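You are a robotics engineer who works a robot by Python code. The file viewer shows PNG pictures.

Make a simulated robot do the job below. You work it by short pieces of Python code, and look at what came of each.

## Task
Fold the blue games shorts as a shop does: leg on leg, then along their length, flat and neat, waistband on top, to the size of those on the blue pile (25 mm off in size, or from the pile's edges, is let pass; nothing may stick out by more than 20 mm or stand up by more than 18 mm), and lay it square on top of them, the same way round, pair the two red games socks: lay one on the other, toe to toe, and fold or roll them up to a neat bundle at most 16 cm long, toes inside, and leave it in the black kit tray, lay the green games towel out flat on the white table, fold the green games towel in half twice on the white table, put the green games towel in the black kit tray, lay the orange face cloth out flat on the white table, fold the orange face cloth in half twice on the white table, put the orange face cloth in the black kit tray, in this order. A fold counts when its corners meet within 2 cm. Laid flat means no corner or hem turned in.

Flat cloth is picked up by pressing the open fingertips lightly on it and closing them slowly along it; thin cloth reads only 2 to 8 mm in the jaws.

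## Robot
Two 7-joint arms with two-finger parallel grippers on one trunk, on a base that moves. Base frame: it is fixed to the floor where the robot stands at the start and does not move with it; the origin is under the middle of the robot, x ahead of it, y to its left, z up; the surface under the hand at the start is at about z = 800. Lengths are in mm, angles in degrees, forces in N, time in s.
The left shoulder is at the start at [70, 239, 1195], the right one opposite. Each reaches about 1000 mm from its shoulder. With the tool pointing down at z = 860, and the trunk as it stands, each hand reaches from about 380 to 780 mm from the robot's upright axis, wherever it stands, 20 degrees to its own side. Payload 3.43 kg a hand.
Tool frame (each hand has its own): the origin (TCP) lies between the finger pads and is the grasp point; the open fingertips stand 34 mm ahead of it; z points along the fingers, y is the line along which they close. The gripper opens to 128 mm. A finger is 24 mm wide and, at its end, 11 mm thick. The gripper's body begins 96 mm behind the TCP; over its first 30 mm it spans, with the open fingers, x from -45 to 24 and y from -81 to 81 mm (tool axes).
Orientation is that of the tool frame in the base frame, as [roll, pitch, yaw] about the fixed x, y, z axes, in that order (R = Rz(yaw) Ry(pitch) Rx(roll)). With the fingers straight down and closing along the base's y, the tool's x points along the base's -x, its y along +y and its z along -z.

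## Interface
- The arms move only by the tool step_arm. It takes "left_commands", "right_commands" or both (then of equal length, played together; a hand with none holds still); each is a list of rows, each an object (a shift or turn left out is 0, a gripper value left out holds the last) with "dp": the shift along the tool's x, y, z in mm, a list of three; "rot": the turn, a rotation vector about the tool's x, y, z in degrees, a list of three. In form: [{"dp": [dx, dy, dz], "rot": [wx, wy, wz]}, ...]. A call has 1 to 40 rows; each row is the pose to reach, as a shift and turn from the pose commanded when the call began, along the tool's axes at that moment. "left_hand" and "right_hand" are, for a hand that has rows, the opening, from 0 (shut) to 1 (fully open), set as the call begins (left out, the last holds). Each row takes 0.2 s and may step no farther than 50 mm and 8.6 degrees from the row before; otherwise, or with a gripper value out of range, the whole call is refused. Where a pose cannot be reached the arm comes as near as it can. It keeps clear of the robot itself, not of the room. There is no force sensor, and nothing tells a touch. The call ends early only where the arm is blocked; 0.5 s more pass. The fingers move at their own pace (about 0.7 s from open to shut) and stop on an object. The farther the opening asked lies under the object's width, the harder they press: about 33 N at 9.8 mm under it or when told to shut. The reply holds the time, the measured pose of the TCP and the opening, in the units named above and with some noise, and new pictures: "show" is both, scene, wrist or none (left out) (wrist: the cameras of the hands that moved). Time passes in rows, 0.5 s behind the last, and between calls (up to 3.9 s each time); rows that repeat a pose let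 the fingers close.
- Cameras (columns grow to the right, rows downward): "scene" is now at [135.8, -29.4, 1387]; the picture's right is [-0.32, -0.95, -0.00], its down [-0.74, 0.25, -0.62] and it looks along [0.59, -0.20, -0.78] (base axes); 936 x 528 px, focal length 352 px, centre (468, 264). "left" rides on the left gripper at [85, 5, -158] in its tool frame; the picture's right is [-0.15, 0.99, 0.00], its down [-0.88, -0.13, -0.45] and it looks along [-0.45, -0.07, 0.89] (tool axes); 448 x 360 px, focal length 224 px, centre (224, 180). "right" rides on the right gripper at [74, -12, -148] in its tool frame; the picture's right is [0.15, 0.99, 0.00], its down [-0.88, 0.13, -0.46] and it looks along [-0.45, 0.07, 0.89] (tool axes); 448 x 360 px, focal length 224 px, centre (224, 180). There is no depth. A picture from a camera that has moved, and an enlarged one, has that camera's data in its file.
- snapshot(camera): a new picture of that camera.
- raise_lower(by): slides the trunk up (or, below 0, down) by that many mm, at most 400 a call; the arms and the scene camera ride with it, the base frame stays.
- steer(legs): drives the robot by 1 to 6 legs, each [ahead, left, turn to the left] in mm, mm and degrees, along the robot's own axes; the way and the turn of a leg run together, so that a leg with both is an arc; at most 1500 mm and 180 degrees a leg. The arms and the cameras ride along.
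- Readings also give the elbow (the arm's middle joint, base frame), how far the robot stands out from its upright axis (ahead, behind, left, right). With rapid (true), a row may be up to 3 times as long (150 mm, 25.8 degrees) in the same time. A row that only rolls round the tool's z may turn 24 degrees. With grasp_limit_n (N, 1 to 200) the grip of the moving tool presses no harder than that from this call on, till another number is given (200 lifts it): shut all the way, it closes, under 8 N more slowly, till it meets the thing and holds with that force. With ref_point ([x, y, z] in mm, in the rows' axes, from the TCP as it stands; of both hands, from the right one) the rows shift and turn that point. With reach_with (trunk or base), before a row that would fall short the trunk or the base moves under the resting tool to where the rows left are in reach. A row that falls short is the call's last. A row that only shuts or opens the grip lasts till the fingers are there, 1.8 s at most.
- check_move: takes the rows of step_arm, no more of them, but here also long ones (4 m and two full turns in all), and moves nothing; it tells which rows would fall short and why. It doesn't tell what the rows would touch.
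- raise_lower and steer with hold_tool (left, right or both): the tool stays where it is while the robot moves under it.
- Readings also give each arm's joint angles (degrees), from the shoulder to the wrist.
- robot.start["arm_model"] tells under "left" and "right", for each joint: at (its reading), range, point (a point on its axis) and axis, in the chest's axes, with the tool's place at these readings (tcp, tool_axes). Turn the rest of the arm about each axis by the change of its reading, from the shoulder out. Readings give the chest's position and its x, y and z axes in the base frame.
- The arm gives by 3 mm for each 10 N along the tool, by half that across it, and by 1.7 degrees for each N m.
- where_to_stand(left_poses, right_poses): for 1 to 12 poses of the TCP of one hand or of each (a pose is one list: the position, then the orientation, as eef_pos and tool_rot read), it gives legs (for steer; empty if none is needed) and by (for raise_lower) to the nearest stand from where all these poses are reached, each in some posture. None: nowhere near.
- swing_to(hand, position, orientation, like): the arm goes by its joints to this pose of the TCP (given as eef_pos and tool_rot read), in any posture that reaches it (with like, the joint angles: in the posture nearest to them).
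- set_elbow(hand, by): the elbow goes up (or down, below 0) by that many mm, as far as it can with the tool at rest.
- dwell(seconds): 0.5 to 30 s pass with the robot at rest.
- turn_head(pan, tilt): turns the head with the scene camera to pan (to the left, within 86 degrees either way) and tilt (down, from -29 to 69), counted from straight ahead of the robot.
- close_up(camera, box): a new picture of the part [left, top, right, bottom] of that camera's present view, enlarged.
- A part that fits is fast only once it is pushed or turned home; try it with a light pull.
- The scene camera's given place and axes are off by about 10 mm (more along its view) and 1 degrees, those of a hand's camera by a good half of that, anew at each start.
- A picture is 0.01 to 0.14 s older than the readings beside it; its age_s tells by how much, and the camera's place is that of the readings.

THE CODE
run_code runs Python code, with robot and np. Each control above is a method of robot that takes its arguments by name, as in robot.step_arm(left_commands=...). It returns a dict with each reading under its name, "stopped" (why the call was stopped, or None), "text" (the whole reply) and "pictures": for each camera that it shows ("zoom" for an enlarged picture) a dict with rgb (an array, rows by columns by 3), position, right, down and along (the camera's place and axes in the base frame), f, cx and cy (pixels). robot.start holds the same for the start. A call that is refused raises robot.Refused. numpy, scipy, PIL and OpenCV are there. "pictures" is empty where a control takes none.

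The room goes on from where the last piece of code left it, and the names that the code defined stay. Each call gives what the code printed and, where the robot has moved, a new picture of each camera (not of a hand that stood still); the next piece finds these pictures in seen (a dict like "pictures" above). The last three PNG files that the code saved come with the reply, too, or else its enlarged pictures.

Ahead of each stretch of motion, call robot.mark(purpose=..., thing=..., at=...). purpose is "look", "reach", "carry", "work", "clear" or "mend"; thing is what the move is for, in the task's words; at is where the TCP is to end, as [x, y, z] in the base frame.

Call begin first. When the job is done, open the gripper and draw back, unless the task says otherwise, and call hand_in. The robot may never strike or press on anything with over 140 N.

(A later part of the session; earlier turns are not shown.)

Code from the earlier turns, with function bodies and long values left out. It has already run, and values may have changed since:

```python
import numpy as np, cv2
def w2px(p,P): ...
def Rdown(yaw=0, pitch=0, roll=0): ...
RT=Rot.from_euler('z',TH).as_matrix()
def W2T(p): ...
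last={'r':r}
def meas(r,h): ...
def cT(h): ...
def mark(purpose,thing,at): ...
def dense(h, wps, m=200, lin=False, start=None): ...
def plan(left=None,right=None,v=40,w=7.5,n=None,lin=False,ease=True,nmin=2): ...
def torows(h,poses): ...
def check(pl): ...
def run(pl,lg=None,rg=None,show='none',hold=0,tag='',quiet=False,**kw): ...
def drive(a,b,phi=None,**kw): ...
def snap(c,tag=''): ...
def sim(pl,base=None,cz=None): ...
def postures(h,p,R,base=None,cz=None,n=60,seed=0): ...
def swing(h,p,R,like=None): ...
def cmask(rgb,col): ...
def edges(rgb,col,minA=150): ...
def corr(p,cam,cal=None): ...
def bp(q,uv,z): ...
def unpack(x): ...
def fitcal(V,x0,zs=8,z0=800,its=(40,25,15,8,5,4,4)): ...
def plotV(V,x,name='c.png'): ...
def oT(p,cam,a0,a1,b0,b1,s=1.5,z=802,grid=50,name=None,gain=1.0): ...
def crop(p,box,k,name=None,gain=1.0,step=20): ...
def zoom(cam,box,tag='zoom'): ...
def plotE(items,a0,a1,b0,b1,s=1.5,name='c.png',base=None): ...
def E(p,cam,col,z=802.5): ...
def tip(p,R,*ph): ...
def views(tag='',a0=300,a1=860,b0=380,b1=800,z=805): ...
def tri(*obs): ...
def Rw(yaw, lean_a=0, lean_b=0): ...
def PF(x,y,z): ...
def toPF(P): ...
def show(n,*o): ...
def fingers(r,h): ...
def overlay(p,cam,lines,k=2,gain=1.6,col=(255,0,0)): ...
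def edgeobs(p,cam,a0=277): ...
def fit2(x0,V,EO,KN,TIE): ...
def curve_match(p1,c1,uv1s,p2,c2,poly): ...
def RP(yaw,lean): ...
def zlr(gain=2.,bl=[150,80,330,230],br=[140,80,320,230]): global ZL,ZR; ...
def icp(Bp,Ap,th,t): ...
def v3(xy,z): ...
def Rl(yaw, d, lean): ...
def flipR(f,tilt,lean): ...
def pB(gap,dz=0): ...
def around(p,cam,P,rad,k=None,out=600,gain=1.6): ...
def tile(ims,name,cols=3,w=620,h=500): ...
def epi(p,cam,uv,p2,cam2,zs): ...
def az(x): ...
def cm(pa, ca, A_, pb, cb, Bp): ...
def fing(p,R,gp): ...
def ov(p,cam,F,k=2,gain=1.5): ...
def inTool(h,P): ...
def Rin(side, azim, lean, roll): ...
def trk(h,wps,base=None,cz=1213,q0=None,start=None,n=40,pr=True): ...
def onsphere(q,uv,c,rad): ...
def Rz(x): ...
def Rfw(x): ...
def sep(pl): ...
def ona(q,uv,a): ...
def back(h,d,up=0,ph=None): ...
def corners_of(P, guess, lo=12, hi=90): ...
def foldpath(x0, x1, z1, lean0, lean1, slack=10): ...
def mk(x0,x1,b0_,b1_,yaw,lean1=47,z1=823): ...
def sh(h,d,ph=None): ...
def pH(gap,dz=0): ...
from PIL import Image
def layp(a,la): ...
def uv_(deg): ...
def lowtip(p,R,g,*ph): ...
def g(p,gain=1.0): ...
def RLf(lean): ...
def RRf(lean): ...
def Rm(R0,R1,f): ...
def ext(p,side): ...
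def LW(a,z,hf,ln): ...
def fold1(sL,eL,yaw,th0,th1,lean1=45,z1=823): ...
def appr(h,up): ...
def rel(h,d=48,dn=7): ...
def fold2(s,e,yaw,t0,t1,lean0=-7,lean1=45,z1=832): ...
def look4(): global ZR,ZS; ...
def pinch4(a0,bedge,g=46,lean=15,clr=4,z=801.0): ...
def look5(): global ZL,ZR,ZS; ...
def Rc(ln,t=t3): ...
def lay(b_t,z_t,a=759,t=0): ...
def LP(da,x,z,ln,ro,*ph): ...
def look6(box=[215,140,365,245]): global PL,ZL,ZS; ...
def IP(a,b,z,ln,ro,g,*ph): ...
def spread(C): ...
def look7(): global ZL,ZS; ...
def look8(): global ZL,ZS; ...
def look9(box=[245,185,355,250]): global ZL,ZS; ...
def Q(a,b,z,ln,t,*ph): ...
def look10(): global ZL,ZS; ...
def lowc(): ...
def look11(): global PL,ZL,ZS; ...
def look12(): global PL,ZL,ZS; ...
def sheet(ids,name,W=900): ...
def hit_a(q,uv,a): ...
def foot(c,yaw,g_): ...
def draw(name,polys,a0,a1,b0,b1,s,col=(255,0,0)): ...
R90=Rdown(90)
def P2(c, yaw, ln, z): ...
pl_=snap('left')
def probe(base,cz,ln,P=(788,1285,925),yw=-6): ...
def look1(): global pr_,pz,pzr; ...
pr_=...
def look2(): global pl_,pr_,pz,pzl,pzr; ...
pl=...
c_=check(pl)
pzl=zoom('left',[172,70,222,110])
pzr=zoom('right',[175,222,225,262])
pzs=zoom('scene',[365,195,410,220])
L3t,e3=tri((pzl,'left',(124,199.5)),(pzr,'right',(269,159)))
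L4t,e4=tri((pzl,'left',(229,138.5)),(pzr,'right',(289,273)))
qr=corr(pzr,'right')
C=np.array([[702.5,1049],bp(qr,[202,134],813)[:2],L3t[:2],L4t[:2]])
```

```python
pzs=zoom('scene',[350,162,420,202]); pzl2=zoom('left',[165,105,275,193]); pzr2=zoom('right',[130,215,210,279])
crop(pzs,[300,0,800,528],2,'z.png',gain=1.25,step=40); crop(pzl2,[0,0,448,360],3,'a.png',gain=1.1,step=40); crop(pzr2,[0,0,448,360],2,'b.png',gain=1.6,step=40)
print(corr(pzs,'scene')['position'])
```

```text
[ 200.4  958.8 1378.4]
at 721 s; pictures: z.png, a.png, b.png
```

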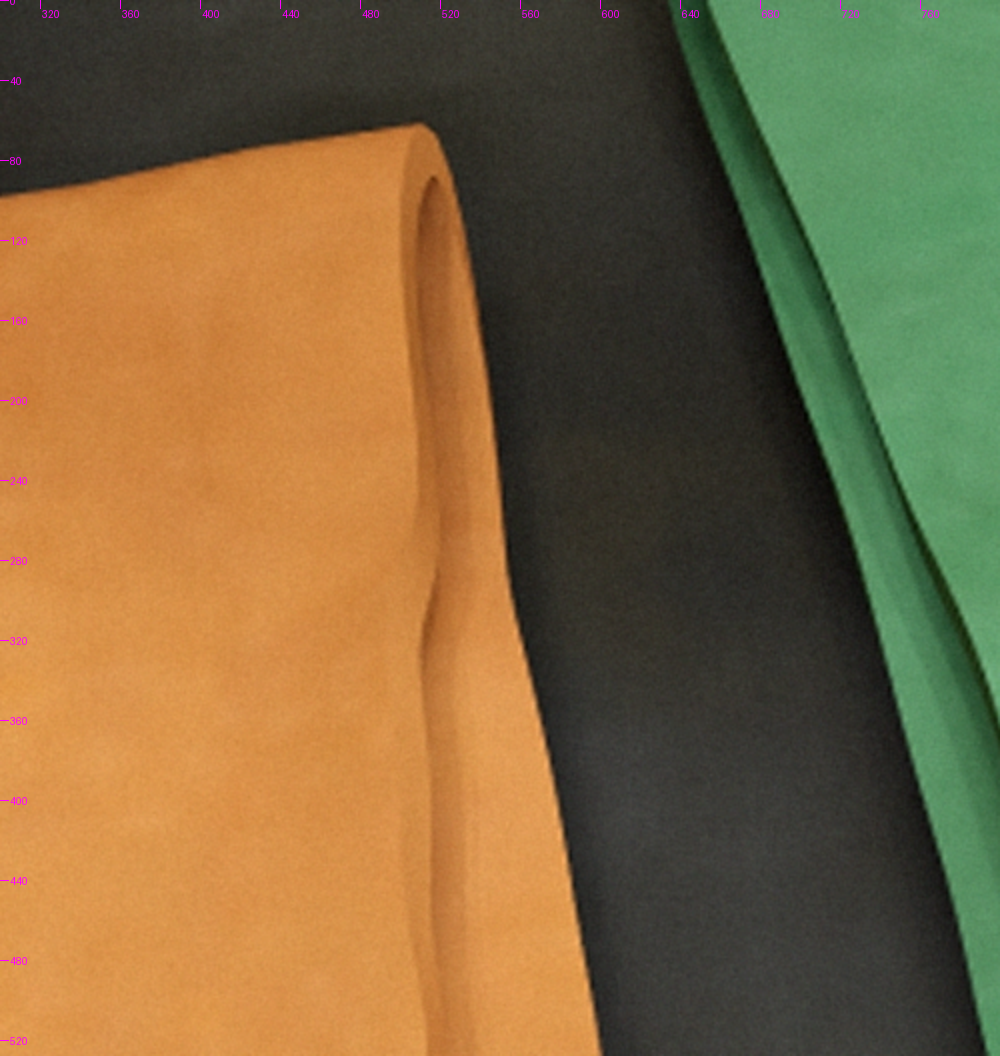

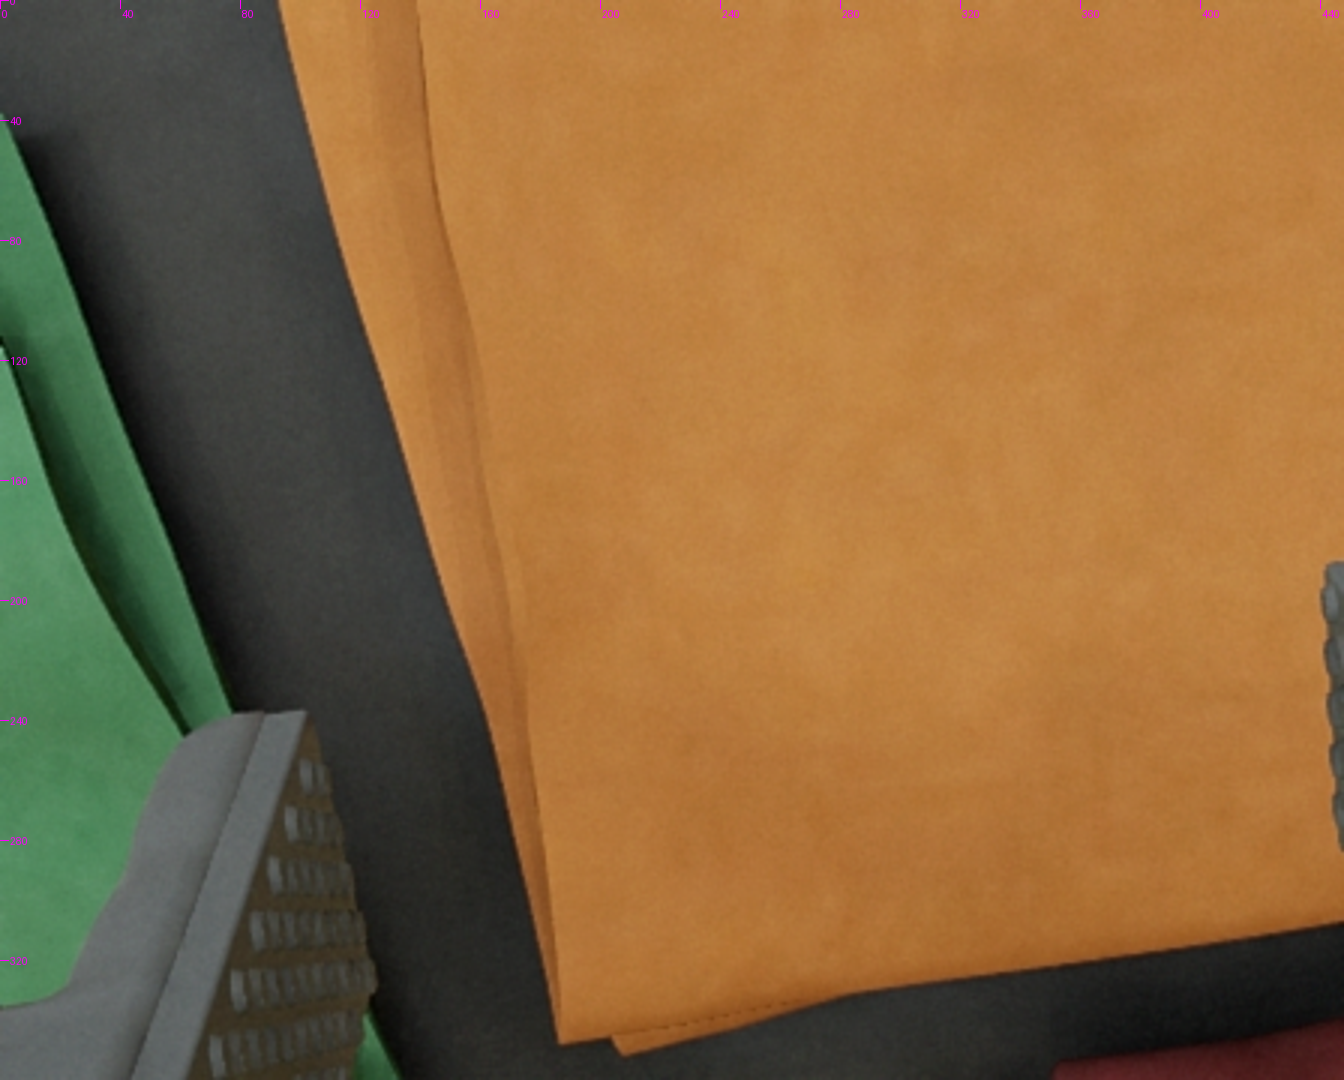

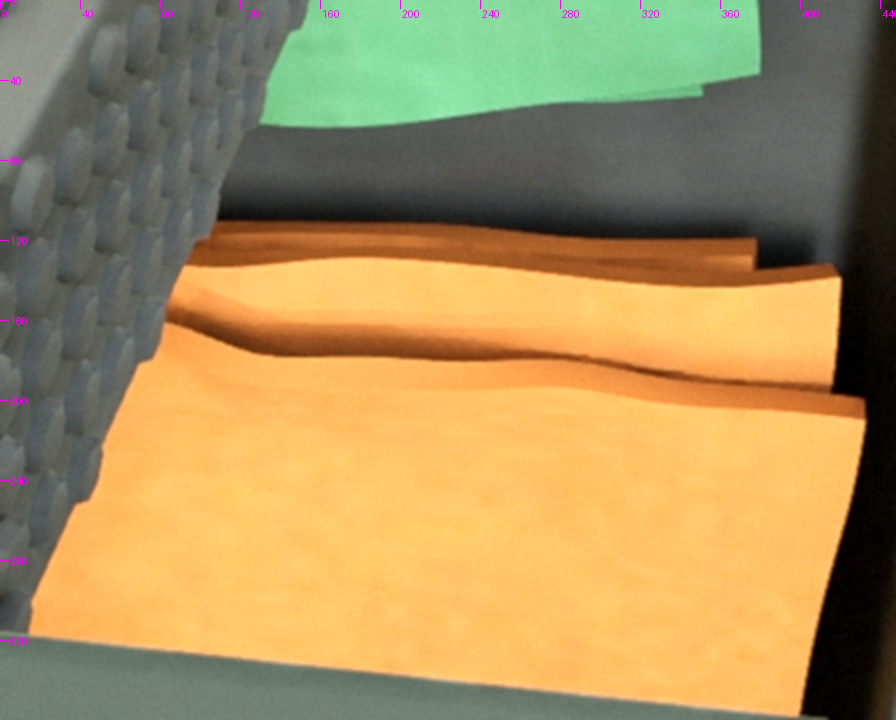

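```python
mark('mend','orange face cloth',Q(820,1086,856,0,0)[0])
pl=plan(left=[Q(800,1086,900,1,0),Q(820,1086,856,0,0)],right=[tip([755,865,925],R90)],v=28)
c_=check(pl); sim(pl)
def look3():
    global pr_,pzs,pzr,pl_
    pr_=snap('right'); pl_=snap('left'); pzr=zoom('right',[135,195,295,324]); pzs=zoom('scene',[310,150,430,218])
    Image.fromarray(pzs['rgb']).save('z.png'); crop(pzr,[0,0,448,260],3,'b.png',gain=1.5,step=40)
if 'every row' in c_['text']:
    run(pl,lg=30,rg=128); look3()
```

```text
every row is in reach
left ik err 0.2 q end [ 83.  27. -90.  66.  86. -85.  48.]
right ik err 0.5 q end [ 87.   9. -86.  66.  86. -92. -42.]
clear [ 76.7 355.2]
left T [ 820.5 1085.2  890.6] err [ 0.5 -0.8  0.6] rot err 0.1 gap 51.3 q [ 83.  28. -89.  69.  85. -85.  49.] elbow [ 571.5 1318.3 1160. ]
right T [755.3 864.4 959.1] err [ 0.3 -0.6  0.1] rot err 0.4 gap 128.0 q [ 87.  10. -86.  68.  86. -93. -40.] elbow [ 508.7  628.5 1187. ]
t 722.4 base [ 57.7 975.4  -8.2] chest z 1205.8 stopped None
at 723 s; pictures: scene, right, left, z.png, b.png
```

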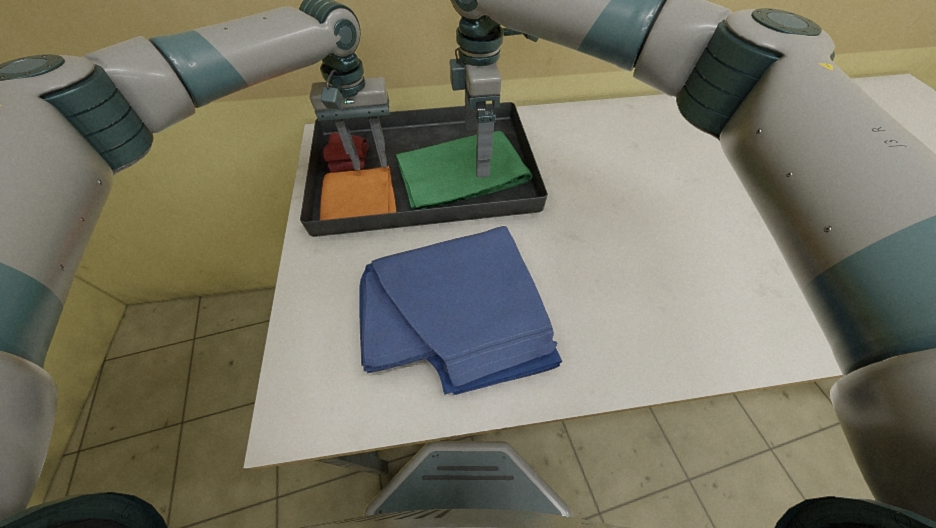

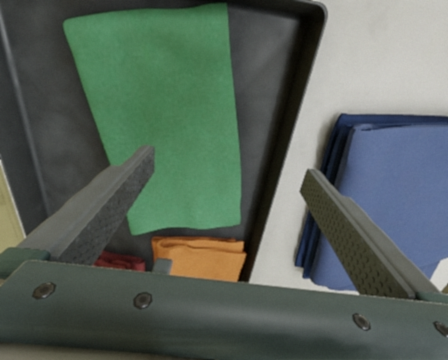

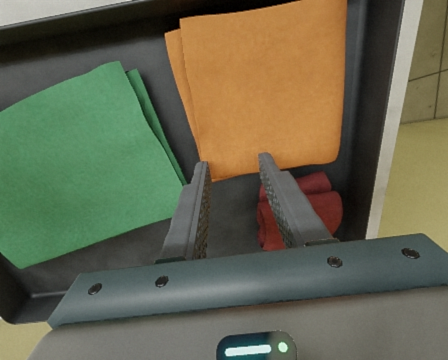

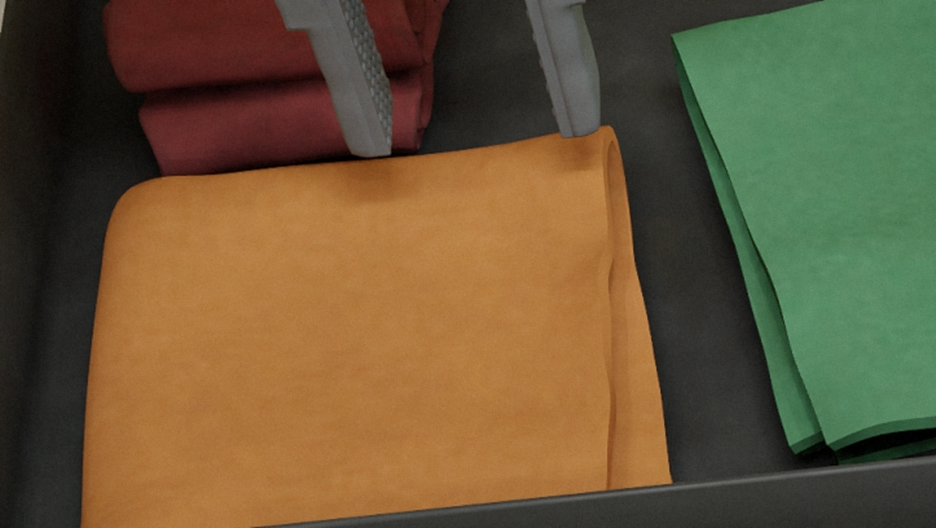

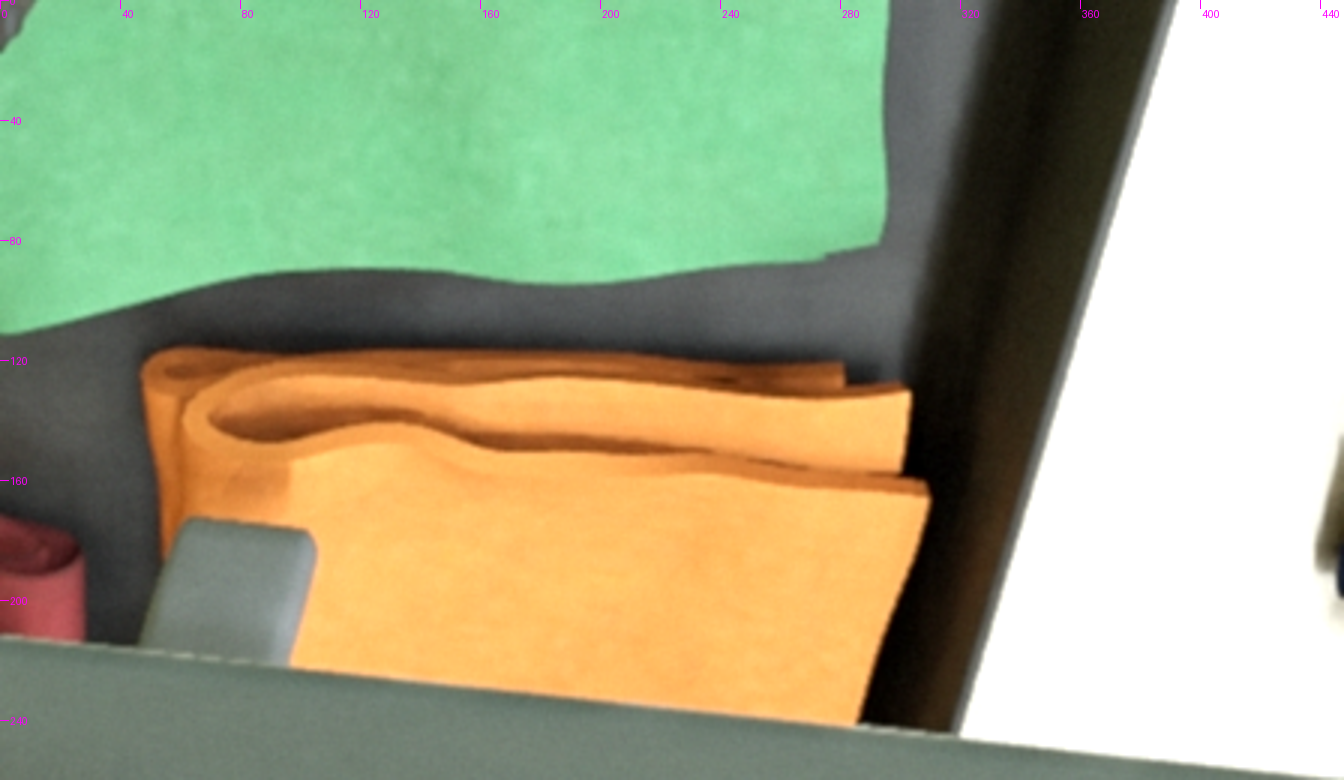

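```python
qr=corr(pzr,'right'); ql=corr(pzl2,'left')
E4=np.array([(420,0),(430,150),(445,230),(470,320),(490,450),(510,560),(525,660),(535,780),(550,920),(558,1040)])/3
E3=np.array([(282,0),(340,250),(390,420),(440,590),(485,710),(525,880),(555,1020)])/3
def onedge(uv,E):
    zs=np.arange(805,850,0.1); P=np.array([bp(qr,uv,z) for z in zs]); px=w2px(ql,P)
    r=px[:,0]-np.interp(px[:,1],E[:,1],E[:,0]); return P[np.argmin(abs(r))]
for uv in [(62,140),(68,148),(78,152),(90,153.5),(110,151),(130,147),(150,153),(165,156),(200,158)]: print('L4',uv,onedge(uv,E4))
for uv in [(72,138),(85,130),(100,125),(130,127),(160,128),(200,126)]: print('L3',uv,onedge(uv,E3))
print('bottom apex',tri((pzr,'right',(47.5,125)),(pzl2,'left',(208,351))))
print('L4c',tri((pzr,'right',(310,165.5)),(pzl,'left',(229,138.5))),'L3c',tri((pzr,'right',(303.5,130.5)),(pzl,'left',(124,199.5))))
pz5=zoom('scene',[315,160,400,208]); Image.fromarray(np.clip(pz5['rgb']*1.2,0,255).astype(np.uint8)).save('z.png')
```

```text
L4 (62, 140) [ 837.6 1051.7  836. ]
L4 (68, 148) [ 833.  1052.5  840.7]
L4 (78, 152) [ 827.1 1053.1  842.2]
L4 (90, 153.5) [ 820.5 1053.7  841.7]
L4 (110, 151) [ 810.2 1054.2  837.6]
L4 (130, 147) [ 799.8 1054.8  832.2]
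L4 (150, 153) [ 787.9 1055.8  834. ]
L4 (165, 156) [ 779.2 1056.1  834.7]
L4 (200, 158) [ 759.1 1056.   833.2]
L3 (72, 138) [ 832.6 1051.7  833.6]
L3 (85, 130) [ 826.8 1051.   827. ]
L3 (100, 125) [ 819.3 1050.2  822.4]
L3 (130, 127) [ 801.9 1049.4  822. ]
L3 (160, 128) [ 784.5 1046.9  822.5]
L3 (200, 126) [ 761.4 1044.2  819.8]
bottom apex (array([ 850.2, 1058.7,  818.2]), np.float64(0.5630409015329597))
L4c (array([ 693.7, 1058.1,  827. ]), np.float64(0.4318937637359626)) L3c (array([ 700.2, 1041.2,  816.5]), np.float64(0.4146285832825899))
at 724 s; pictures: z.png
```

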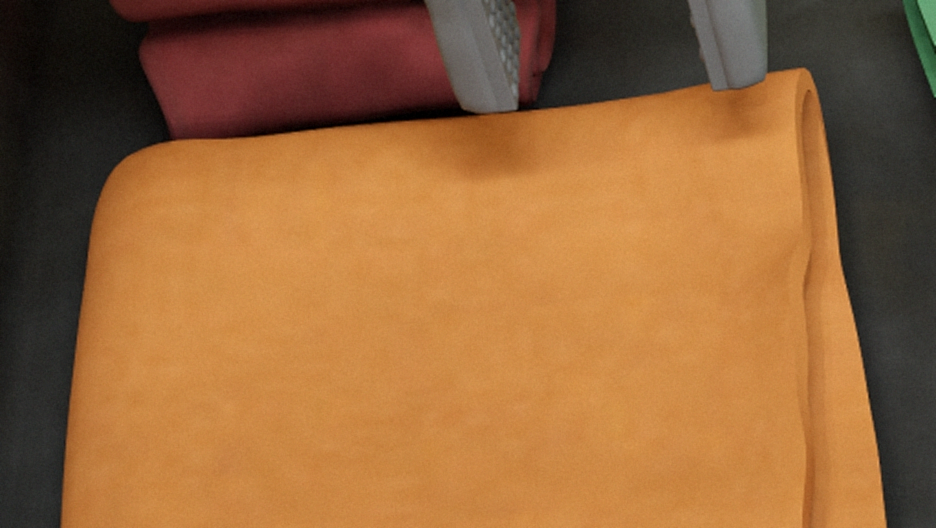

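```python
mark('mend','orange face cloth',Q(832,1081,835.5,0,-4)[0])
pl={'left':[Q(819.5,1084,850,0,0),Q(819,1083,843,0,0),Q(819,1083,837,0,0),Q(819,1083,834.5,0,0)]}
pl['left']+=[Q(819+12*s,1083-2*s,834.5+0.7*s,0,-4*s) for s in (0.15,0.4,0.65,0.88,1)]
c_=check(pl)
if 'every row' in c_['text']:
    run(pl,lg=24,grasp_limit_n=40); look3()
    pzl4=zoom('left',[130,0,290,129]); oT(pzl4,'left',670,770,1010,1130,s=7,z=825,grid=10,name='o1.png',gain=1.2)
```

```text
every row is in reach
left T [ 831.2 1080.2  869.5] err [ 0.2 -0.8  0.3] rot err 0.2 gap 24.3 q [ 82.  26. -91.  64.  85. -83.  43.] elbow [ 574. 1303. 1151.]
right T [755.5 864.2 958.6] err [ 0.5 -0.8 -0.4] rot err 0.4 gap 128.0 q [ 87.  10. -86.  68.  86. -93. -40.] elbow [ 508.7  628.5 1186. ]
t 726.0 base [ 57.7 975.4  -8.2] chest z 1204.3 stopped None
at 726 s; pictures: scene, left, z.png, b.png, o1.png
```

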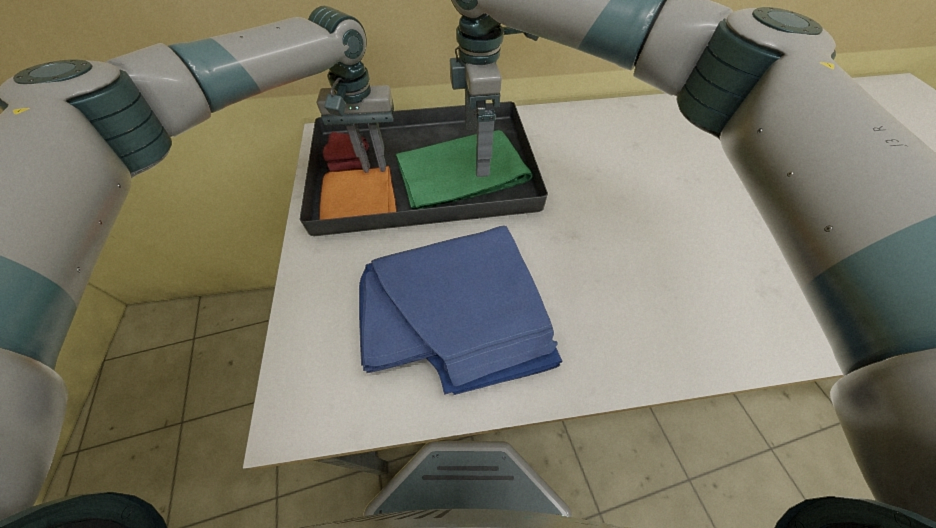

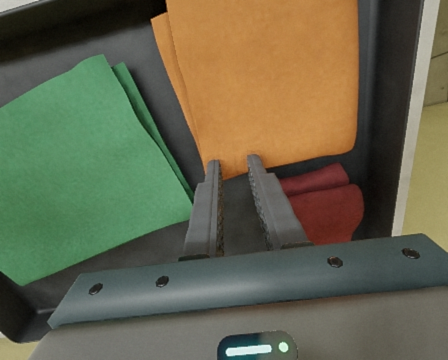

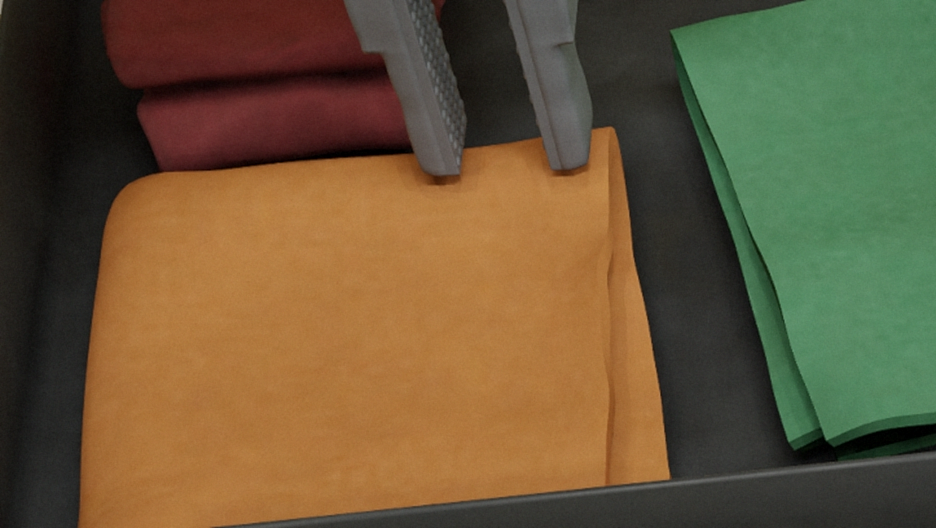

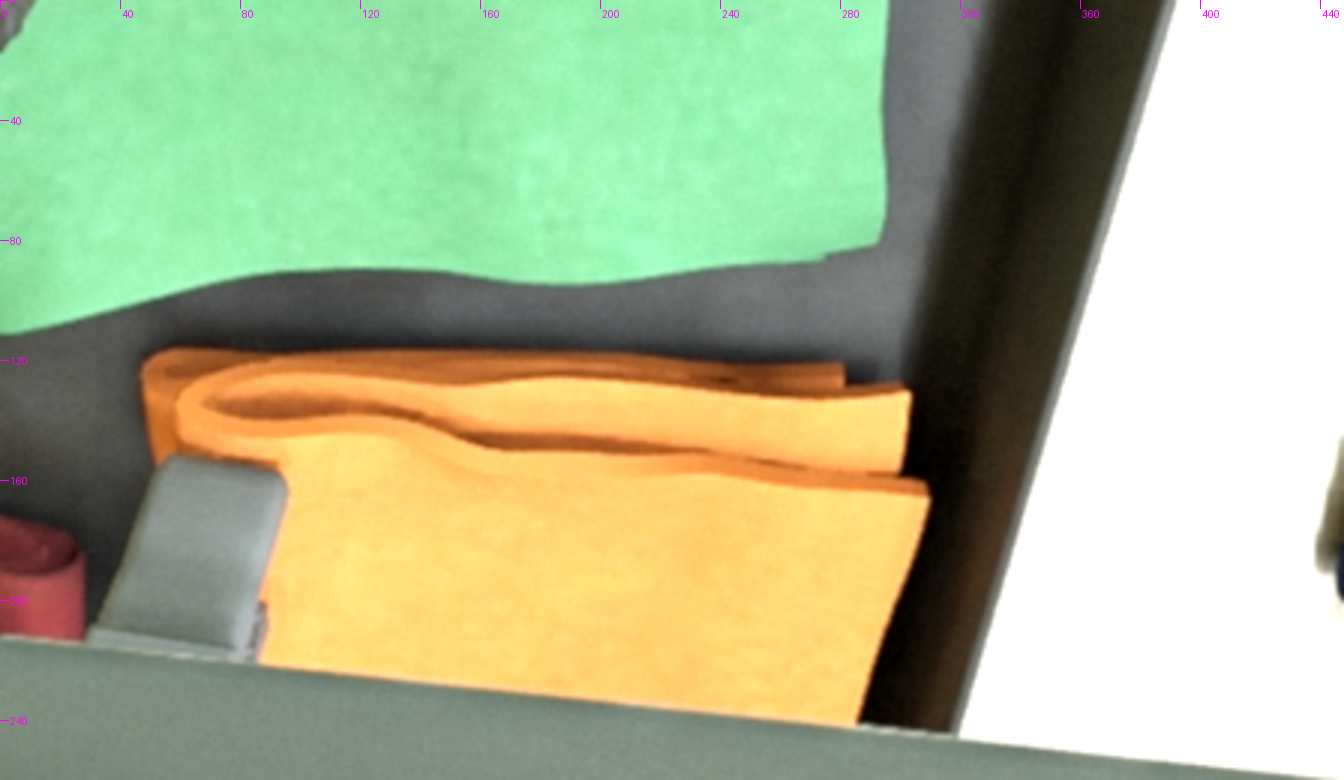

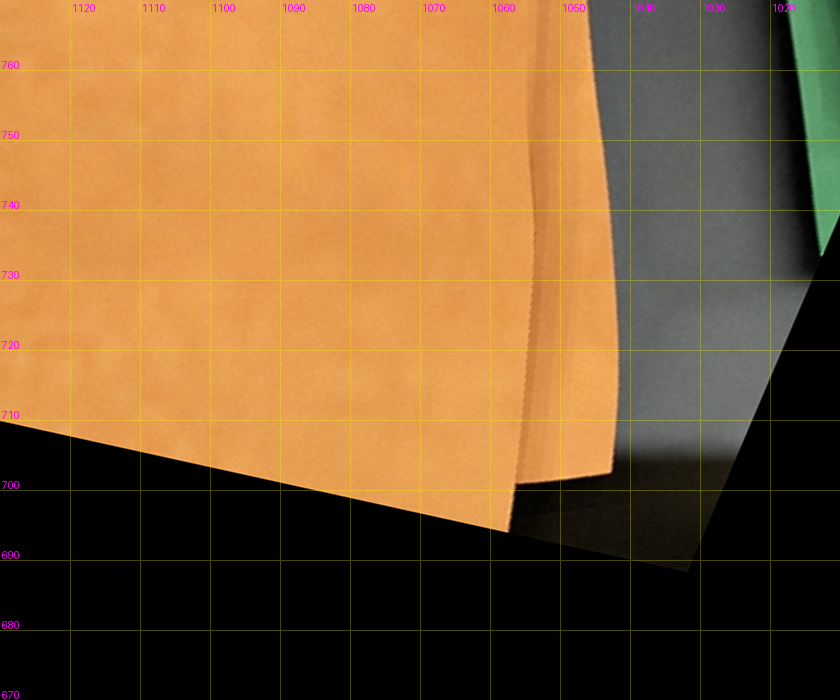

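```python
pl={'left':[Q(831,1081,832,0,-4)]+[Q(831+8*s,1081-1*s,831.3,0,-4-2*s) for s in (0.0,0.3,0.65,0.9,1)]}
c_=check(pl)
if 'every row' in c_['text']:
    run(pl); look3()
```

```text
every row is in reach
left T [ 839.6 1078.7  865.1] err [ 0.6 -1.3 -0.2] rot err 0.5 gap 24.3 q [ 82.  24. -90.  61.  86. -83.  39.] elbow [ 576.3 1293.  1148. ]
right T [755.5 864.2 958.7] err [ 0.5 -0.8 -0.3] rot err 0.4 gap 128.0 q [ 87.  10. -86.  68.  86. -93. -40.] elbow [ 508.7  628.5 1186. ]
t 727.5 base [ 57.7 975.4  -8.2] chest z 1204.3 stopped None
at 728 s; pictures: scene, left, z.png, b.png
```

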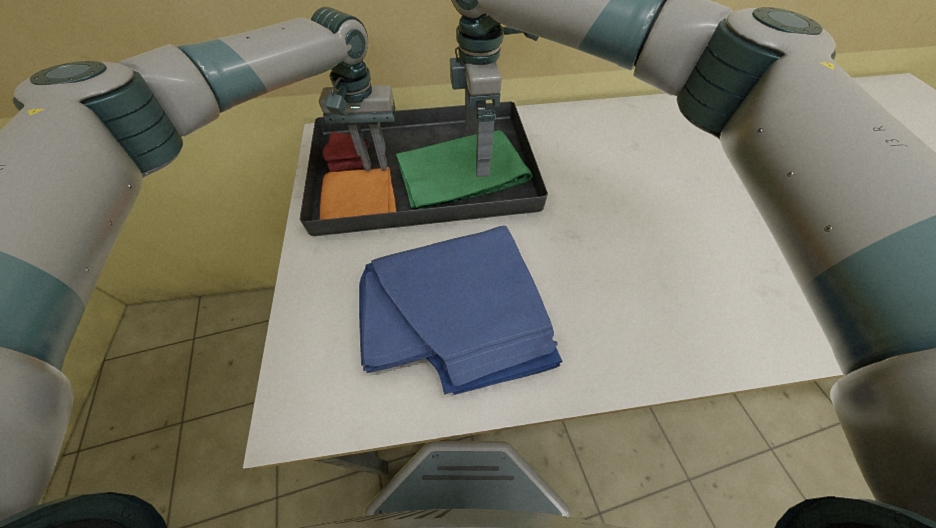

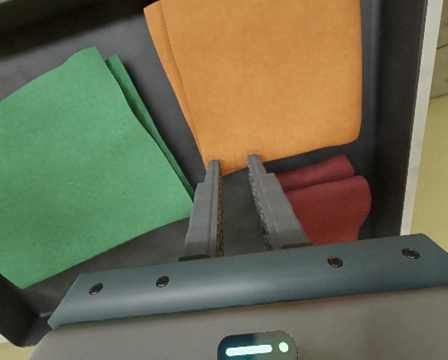

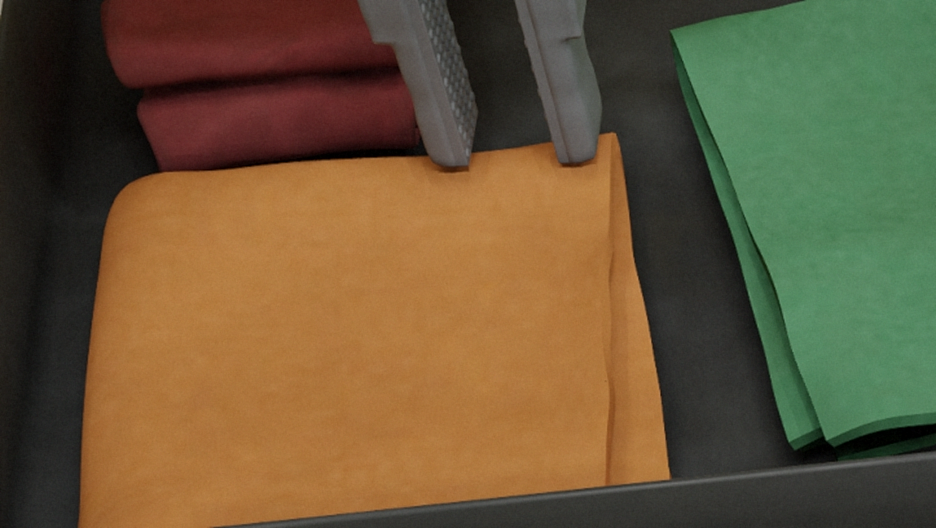

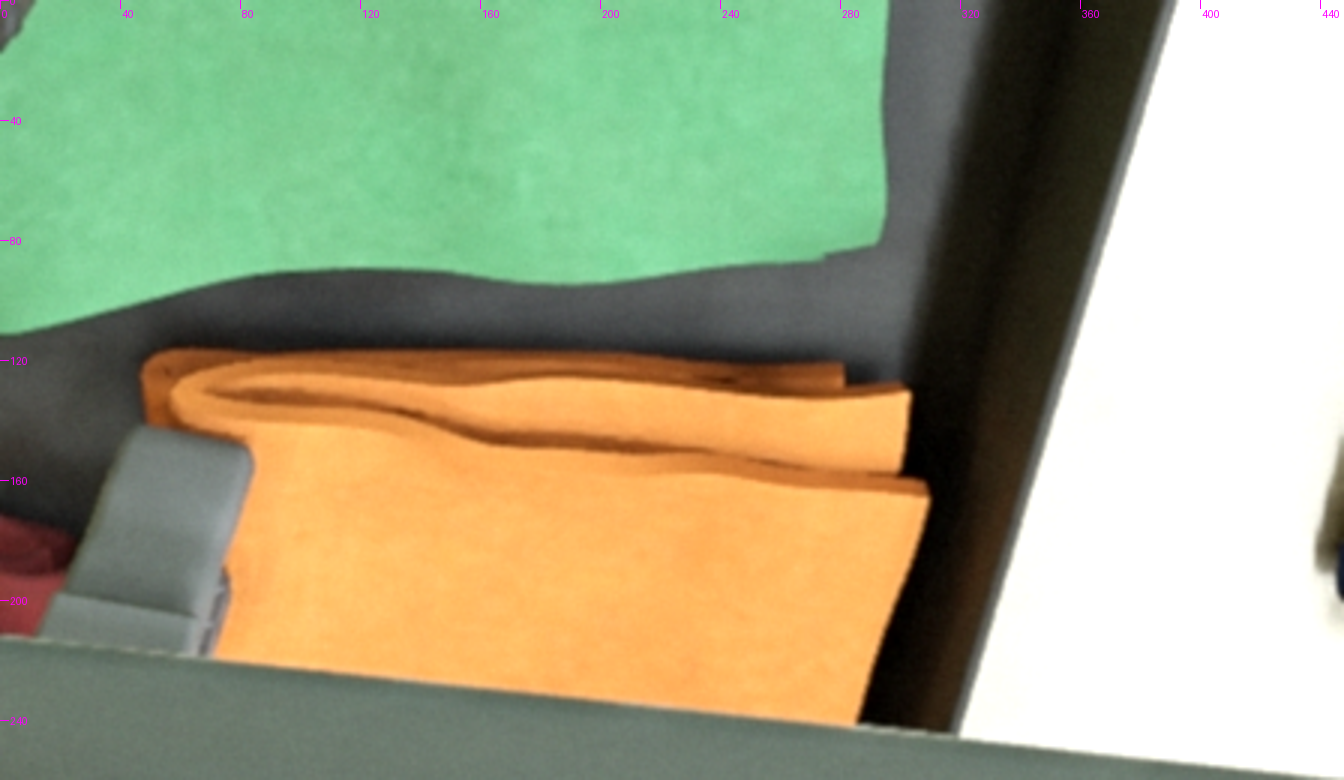

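```python
def W(p,ln,t,g_):
    # p = leading edge of the lower finger's pad
    R=Rl(t,az(90+t),ln); return tip(np.array(p,float)+g_/2*R[:,1],R)
for t in (0,-8,-15):
  for ln in (42,48):
    w=[Q(838,1076,850,2,-6),W((816,1036,852),ln*0.8,t,26),W((817,1044,831),ln,t,26),W((819,1068,830),ln,t,26),W((832,1066,856),ln,t,4),W((833,1066,836),ln,t,4)]
    pl=plan(left=w,right=[tip([640,640,980],Rdown(60))],v=25); print(t,ln); c_=check(pl); sim(pl)
```

```text
0 42
every row is in reach
left ik err 0.4 q end [  80.   -8. -111.   20.   71. -100.   38.]
right ik err 0.5 q end [ 89.  42. -82.  97.  90. -97. -14.]
clear [ 98.4 290.4]
0 48
left hand would fall short: row 12, 13 (row 12: the arm is stretched; short by 6.0 mm and 0.0 degrees; the last pose is in reach with the trunk moved by -250.0 mm; with reach_with the robot looks for a place from which the rows are in reach)
left ik err 6.9 q end [  77.  -14. -114.   10.   69. -100.   34.]
right ik err 0.5 q end [ 89.  42. -82.  97.  90. -97. -14.]
clear [ 87.1 260.6]
-8 42
every row is in reach
left ik err 0.5 q end [  83.   -1. -111.   40.   70. -100.   43.]
right ik err 0.5 q end [ 89.  42. -82.  97.  90. -97. -14.]
clear [ 95.5 320.1]
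-8 48
every row is in reach
left ik err 0.5 q end [  81.   -6. -114.   33.   68. -101.   41.]
right ik err 0.5 q end [ 89.  42. -82.  97.  90. -97. -14.]
clear [ 82.7 301.6]
-15 42
every row is in reach
left ik err 0.5 q end [  84.    3. -111.   50.   68.  -99.   43.]
right ik err 0.5 q end [ 89.  42. -82.  97.  90. -97. -14.]
clear [ 96.1 334.7]
-15 48
every row is in reach
left ik err 0.3 q end [  83.   -1. -114.   46.   66. -101.   43.]
right ik err 0.5 q end [ 89.  42. -82.  97.  90. -97. -14.]
clear [ 82.8 321.1]
at 728 s; pictures: scene
```

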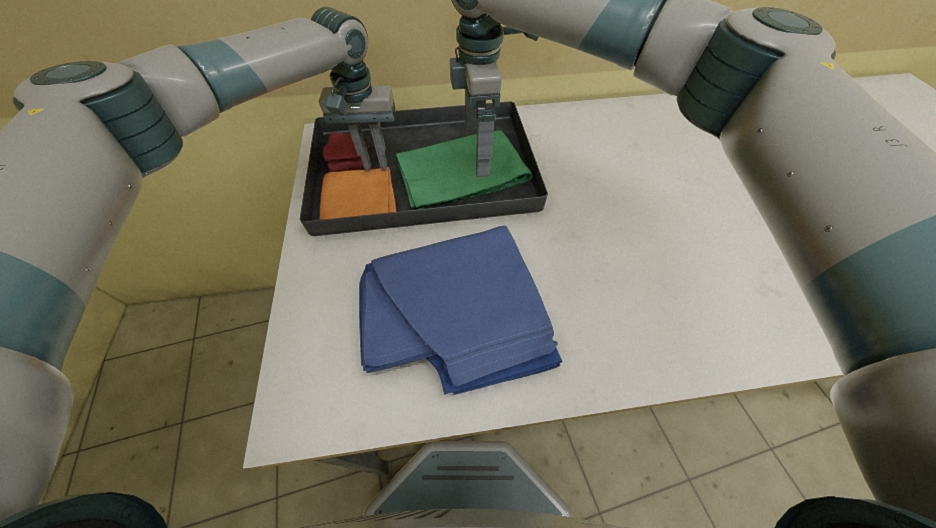

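```python
mark('mend','orange face cloth',W((817,1043,834),45,-8,26)[0])
run({'left':[Q(839,1080,838,0,-6),Q(837,1076,852,3,-6),Q(834,1070,864,8,-6)]},lg=26,quiet=True); look3()
qr=corr(pzr,'right')
```

```text
at 729 s; pictures: scene, left, z.png, b.png
```

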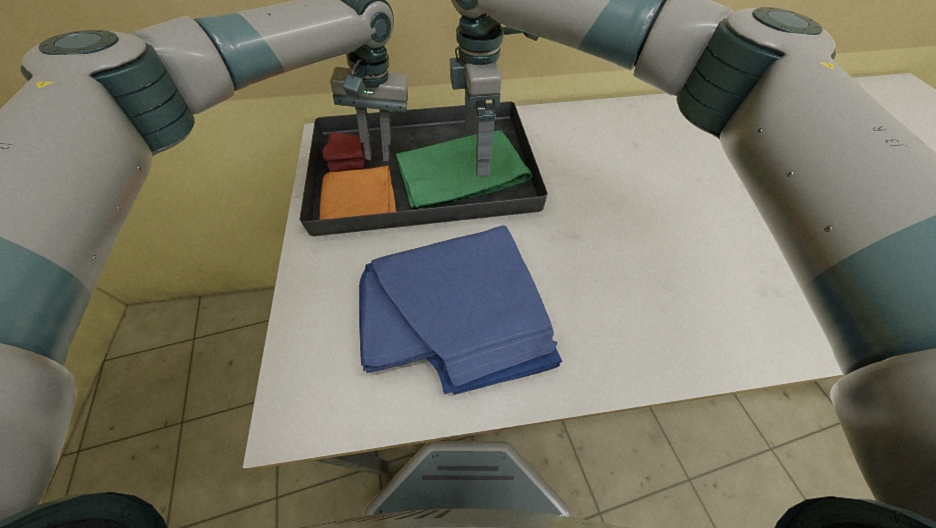

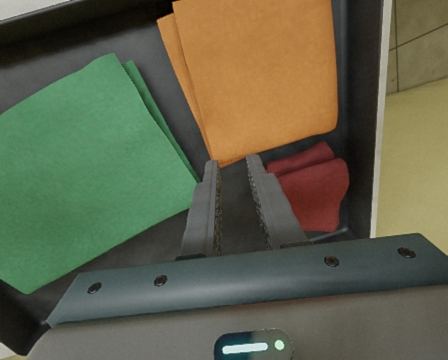

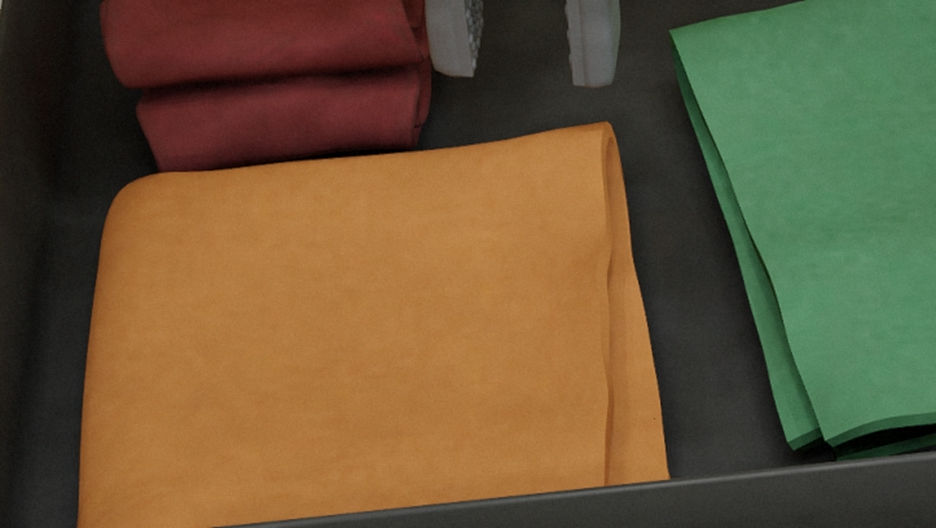

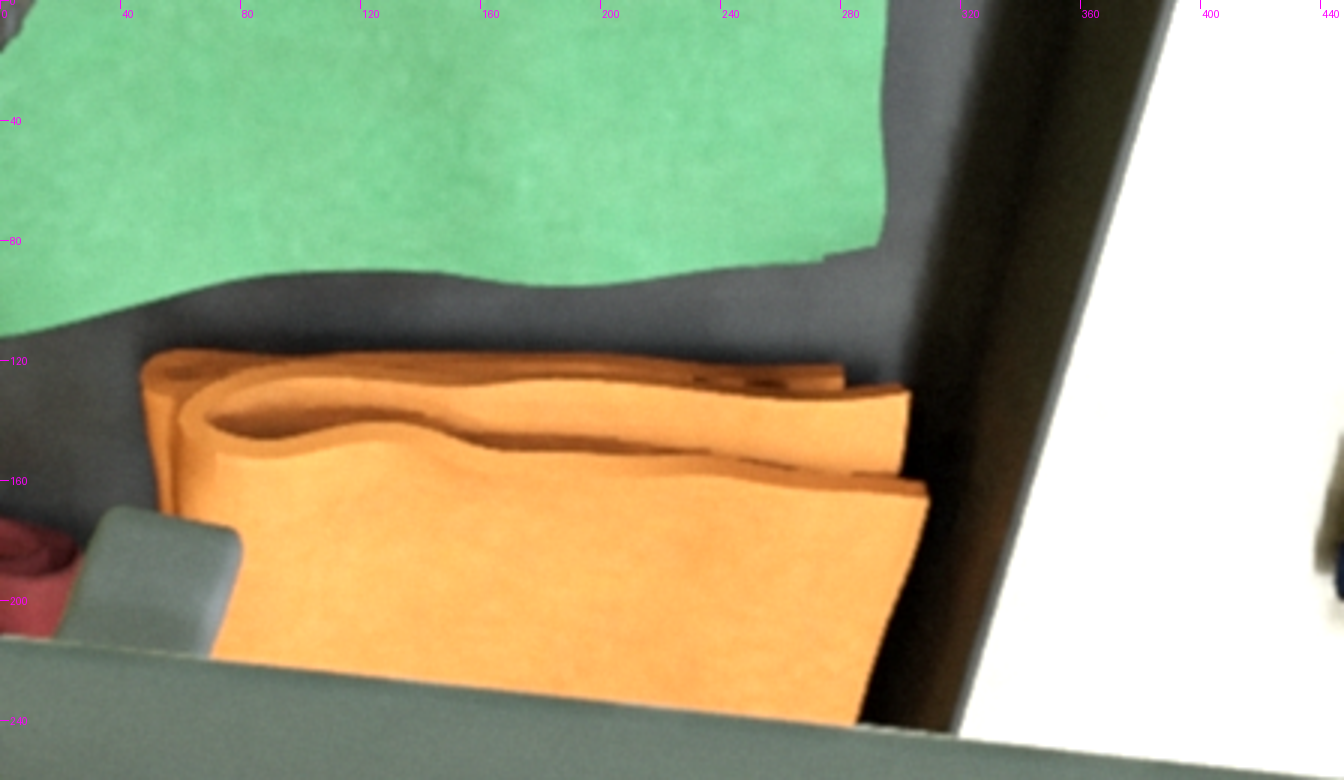

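```python
pl=plan(left=[W((818,1038,856),32,-8,26),W((818,1042,831),45,-8,26)],right=[tip([640,640,980],Rdown(60))],v=32)
c_=check(pl); sim(pl)
def look4(box=[150,70,310,199]):
    global pl_,pzl,pzs
    pl_=snap('left'); pzl=zoom('left',box); pzs=zoom('scene',[310,140,450,219])
    Image.fromarray(pzs['rgb']).save('z.png'); Image.fromarray(np.hstack([pl_['rgb'],pzl['rgb']])).resize((1792,720),Image.BICUBIC).save('h.png')
if 'every row' in c_['text']:
    run(pl); look4([170,110,280,198])
```

```text
every row is in reach
left ik err 0.5 q end [  82.   -3. -111.   40.   69. -103.   45.]
right ik err 0.4 q end [ 89.  42. -82.  97.  90. -97. -14.]
clear [ 65.5 310.9]
left T [ 815.9 1026.2  864.1] err [-0.  -1.1 -0.1] rot err 0.2 gap 25.4 q [  83.   -2. -112.   43.   70. -103.   47.] elbow [ 570.5 1097.6 1142. ]
right T [ 640.5  639.8 1013.3] err [ 0.5 -0.2 -0.7] rot err 0.2 gap 128.0 q [ 90.  43. -83.  99.  91. -97. -13.] elbow [ 385.   417.6 1210. ]
t 732.2 base [ 57.7 975.4  -8.2] chest z 1206.4 stopped None
at 732 s; pictures: scene, right, left, z.png, h.png
```

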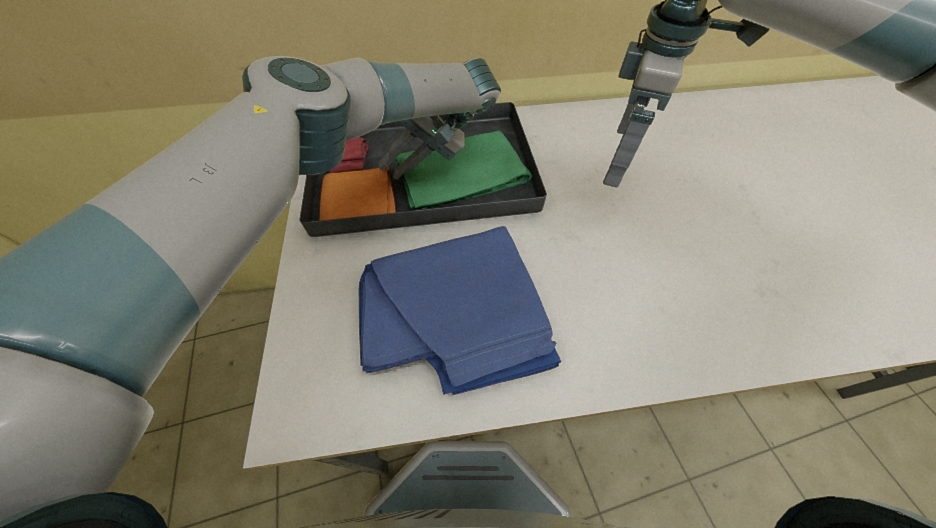

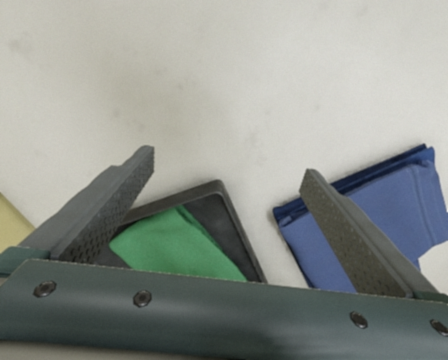

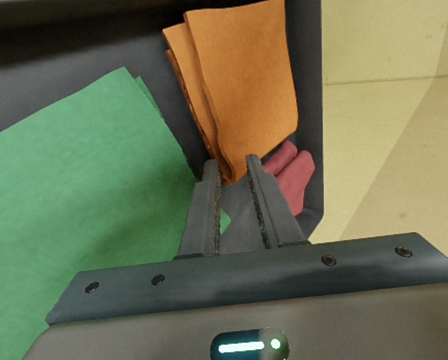

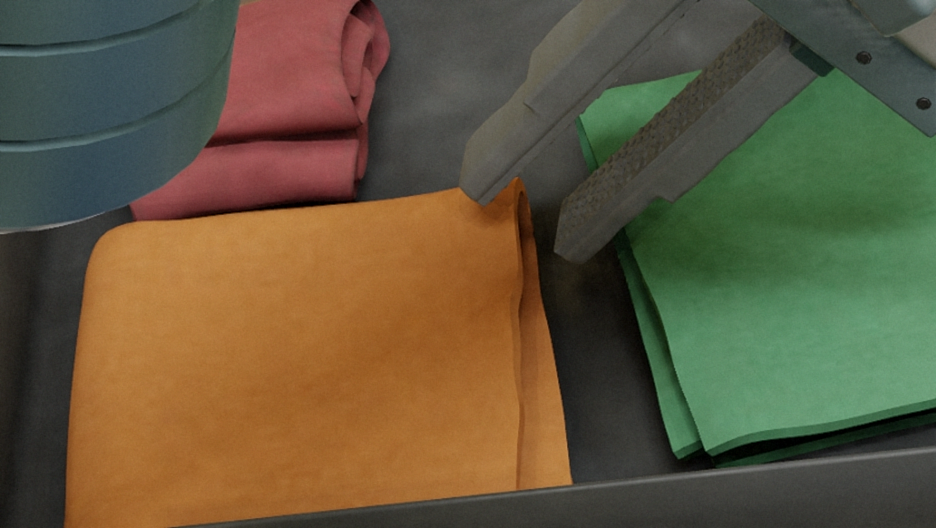

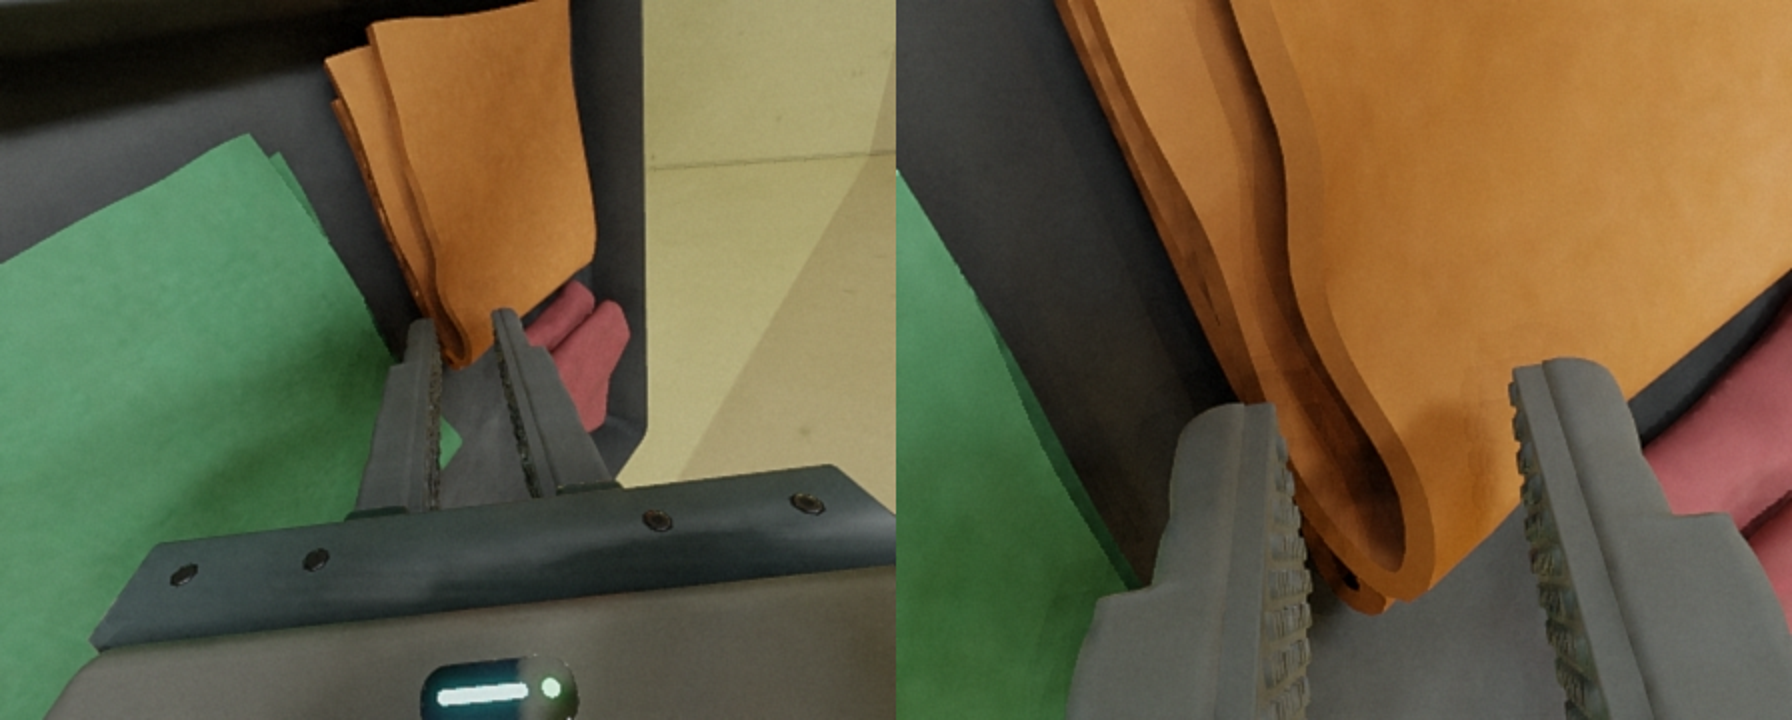

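```python
n8=np.r_[az(-8),0]
lines=[]
for z in (828,831,834):
    c=np.array([819.,1053.,z]); lines.append(np.array([[c[0]-12,1054,z],[c[0]+12,1052.5,z]]))
p,R=meas(last['r'],'left'); lines+=fing(W2T(p),RT.T@R,last['r']['left_finger_gap'])
Image.fromarray(overlay(pzl,'left',lines,k=3,gain=1.5)).save('o.png')
```

```text
at 732 s; pictures: o.png
```

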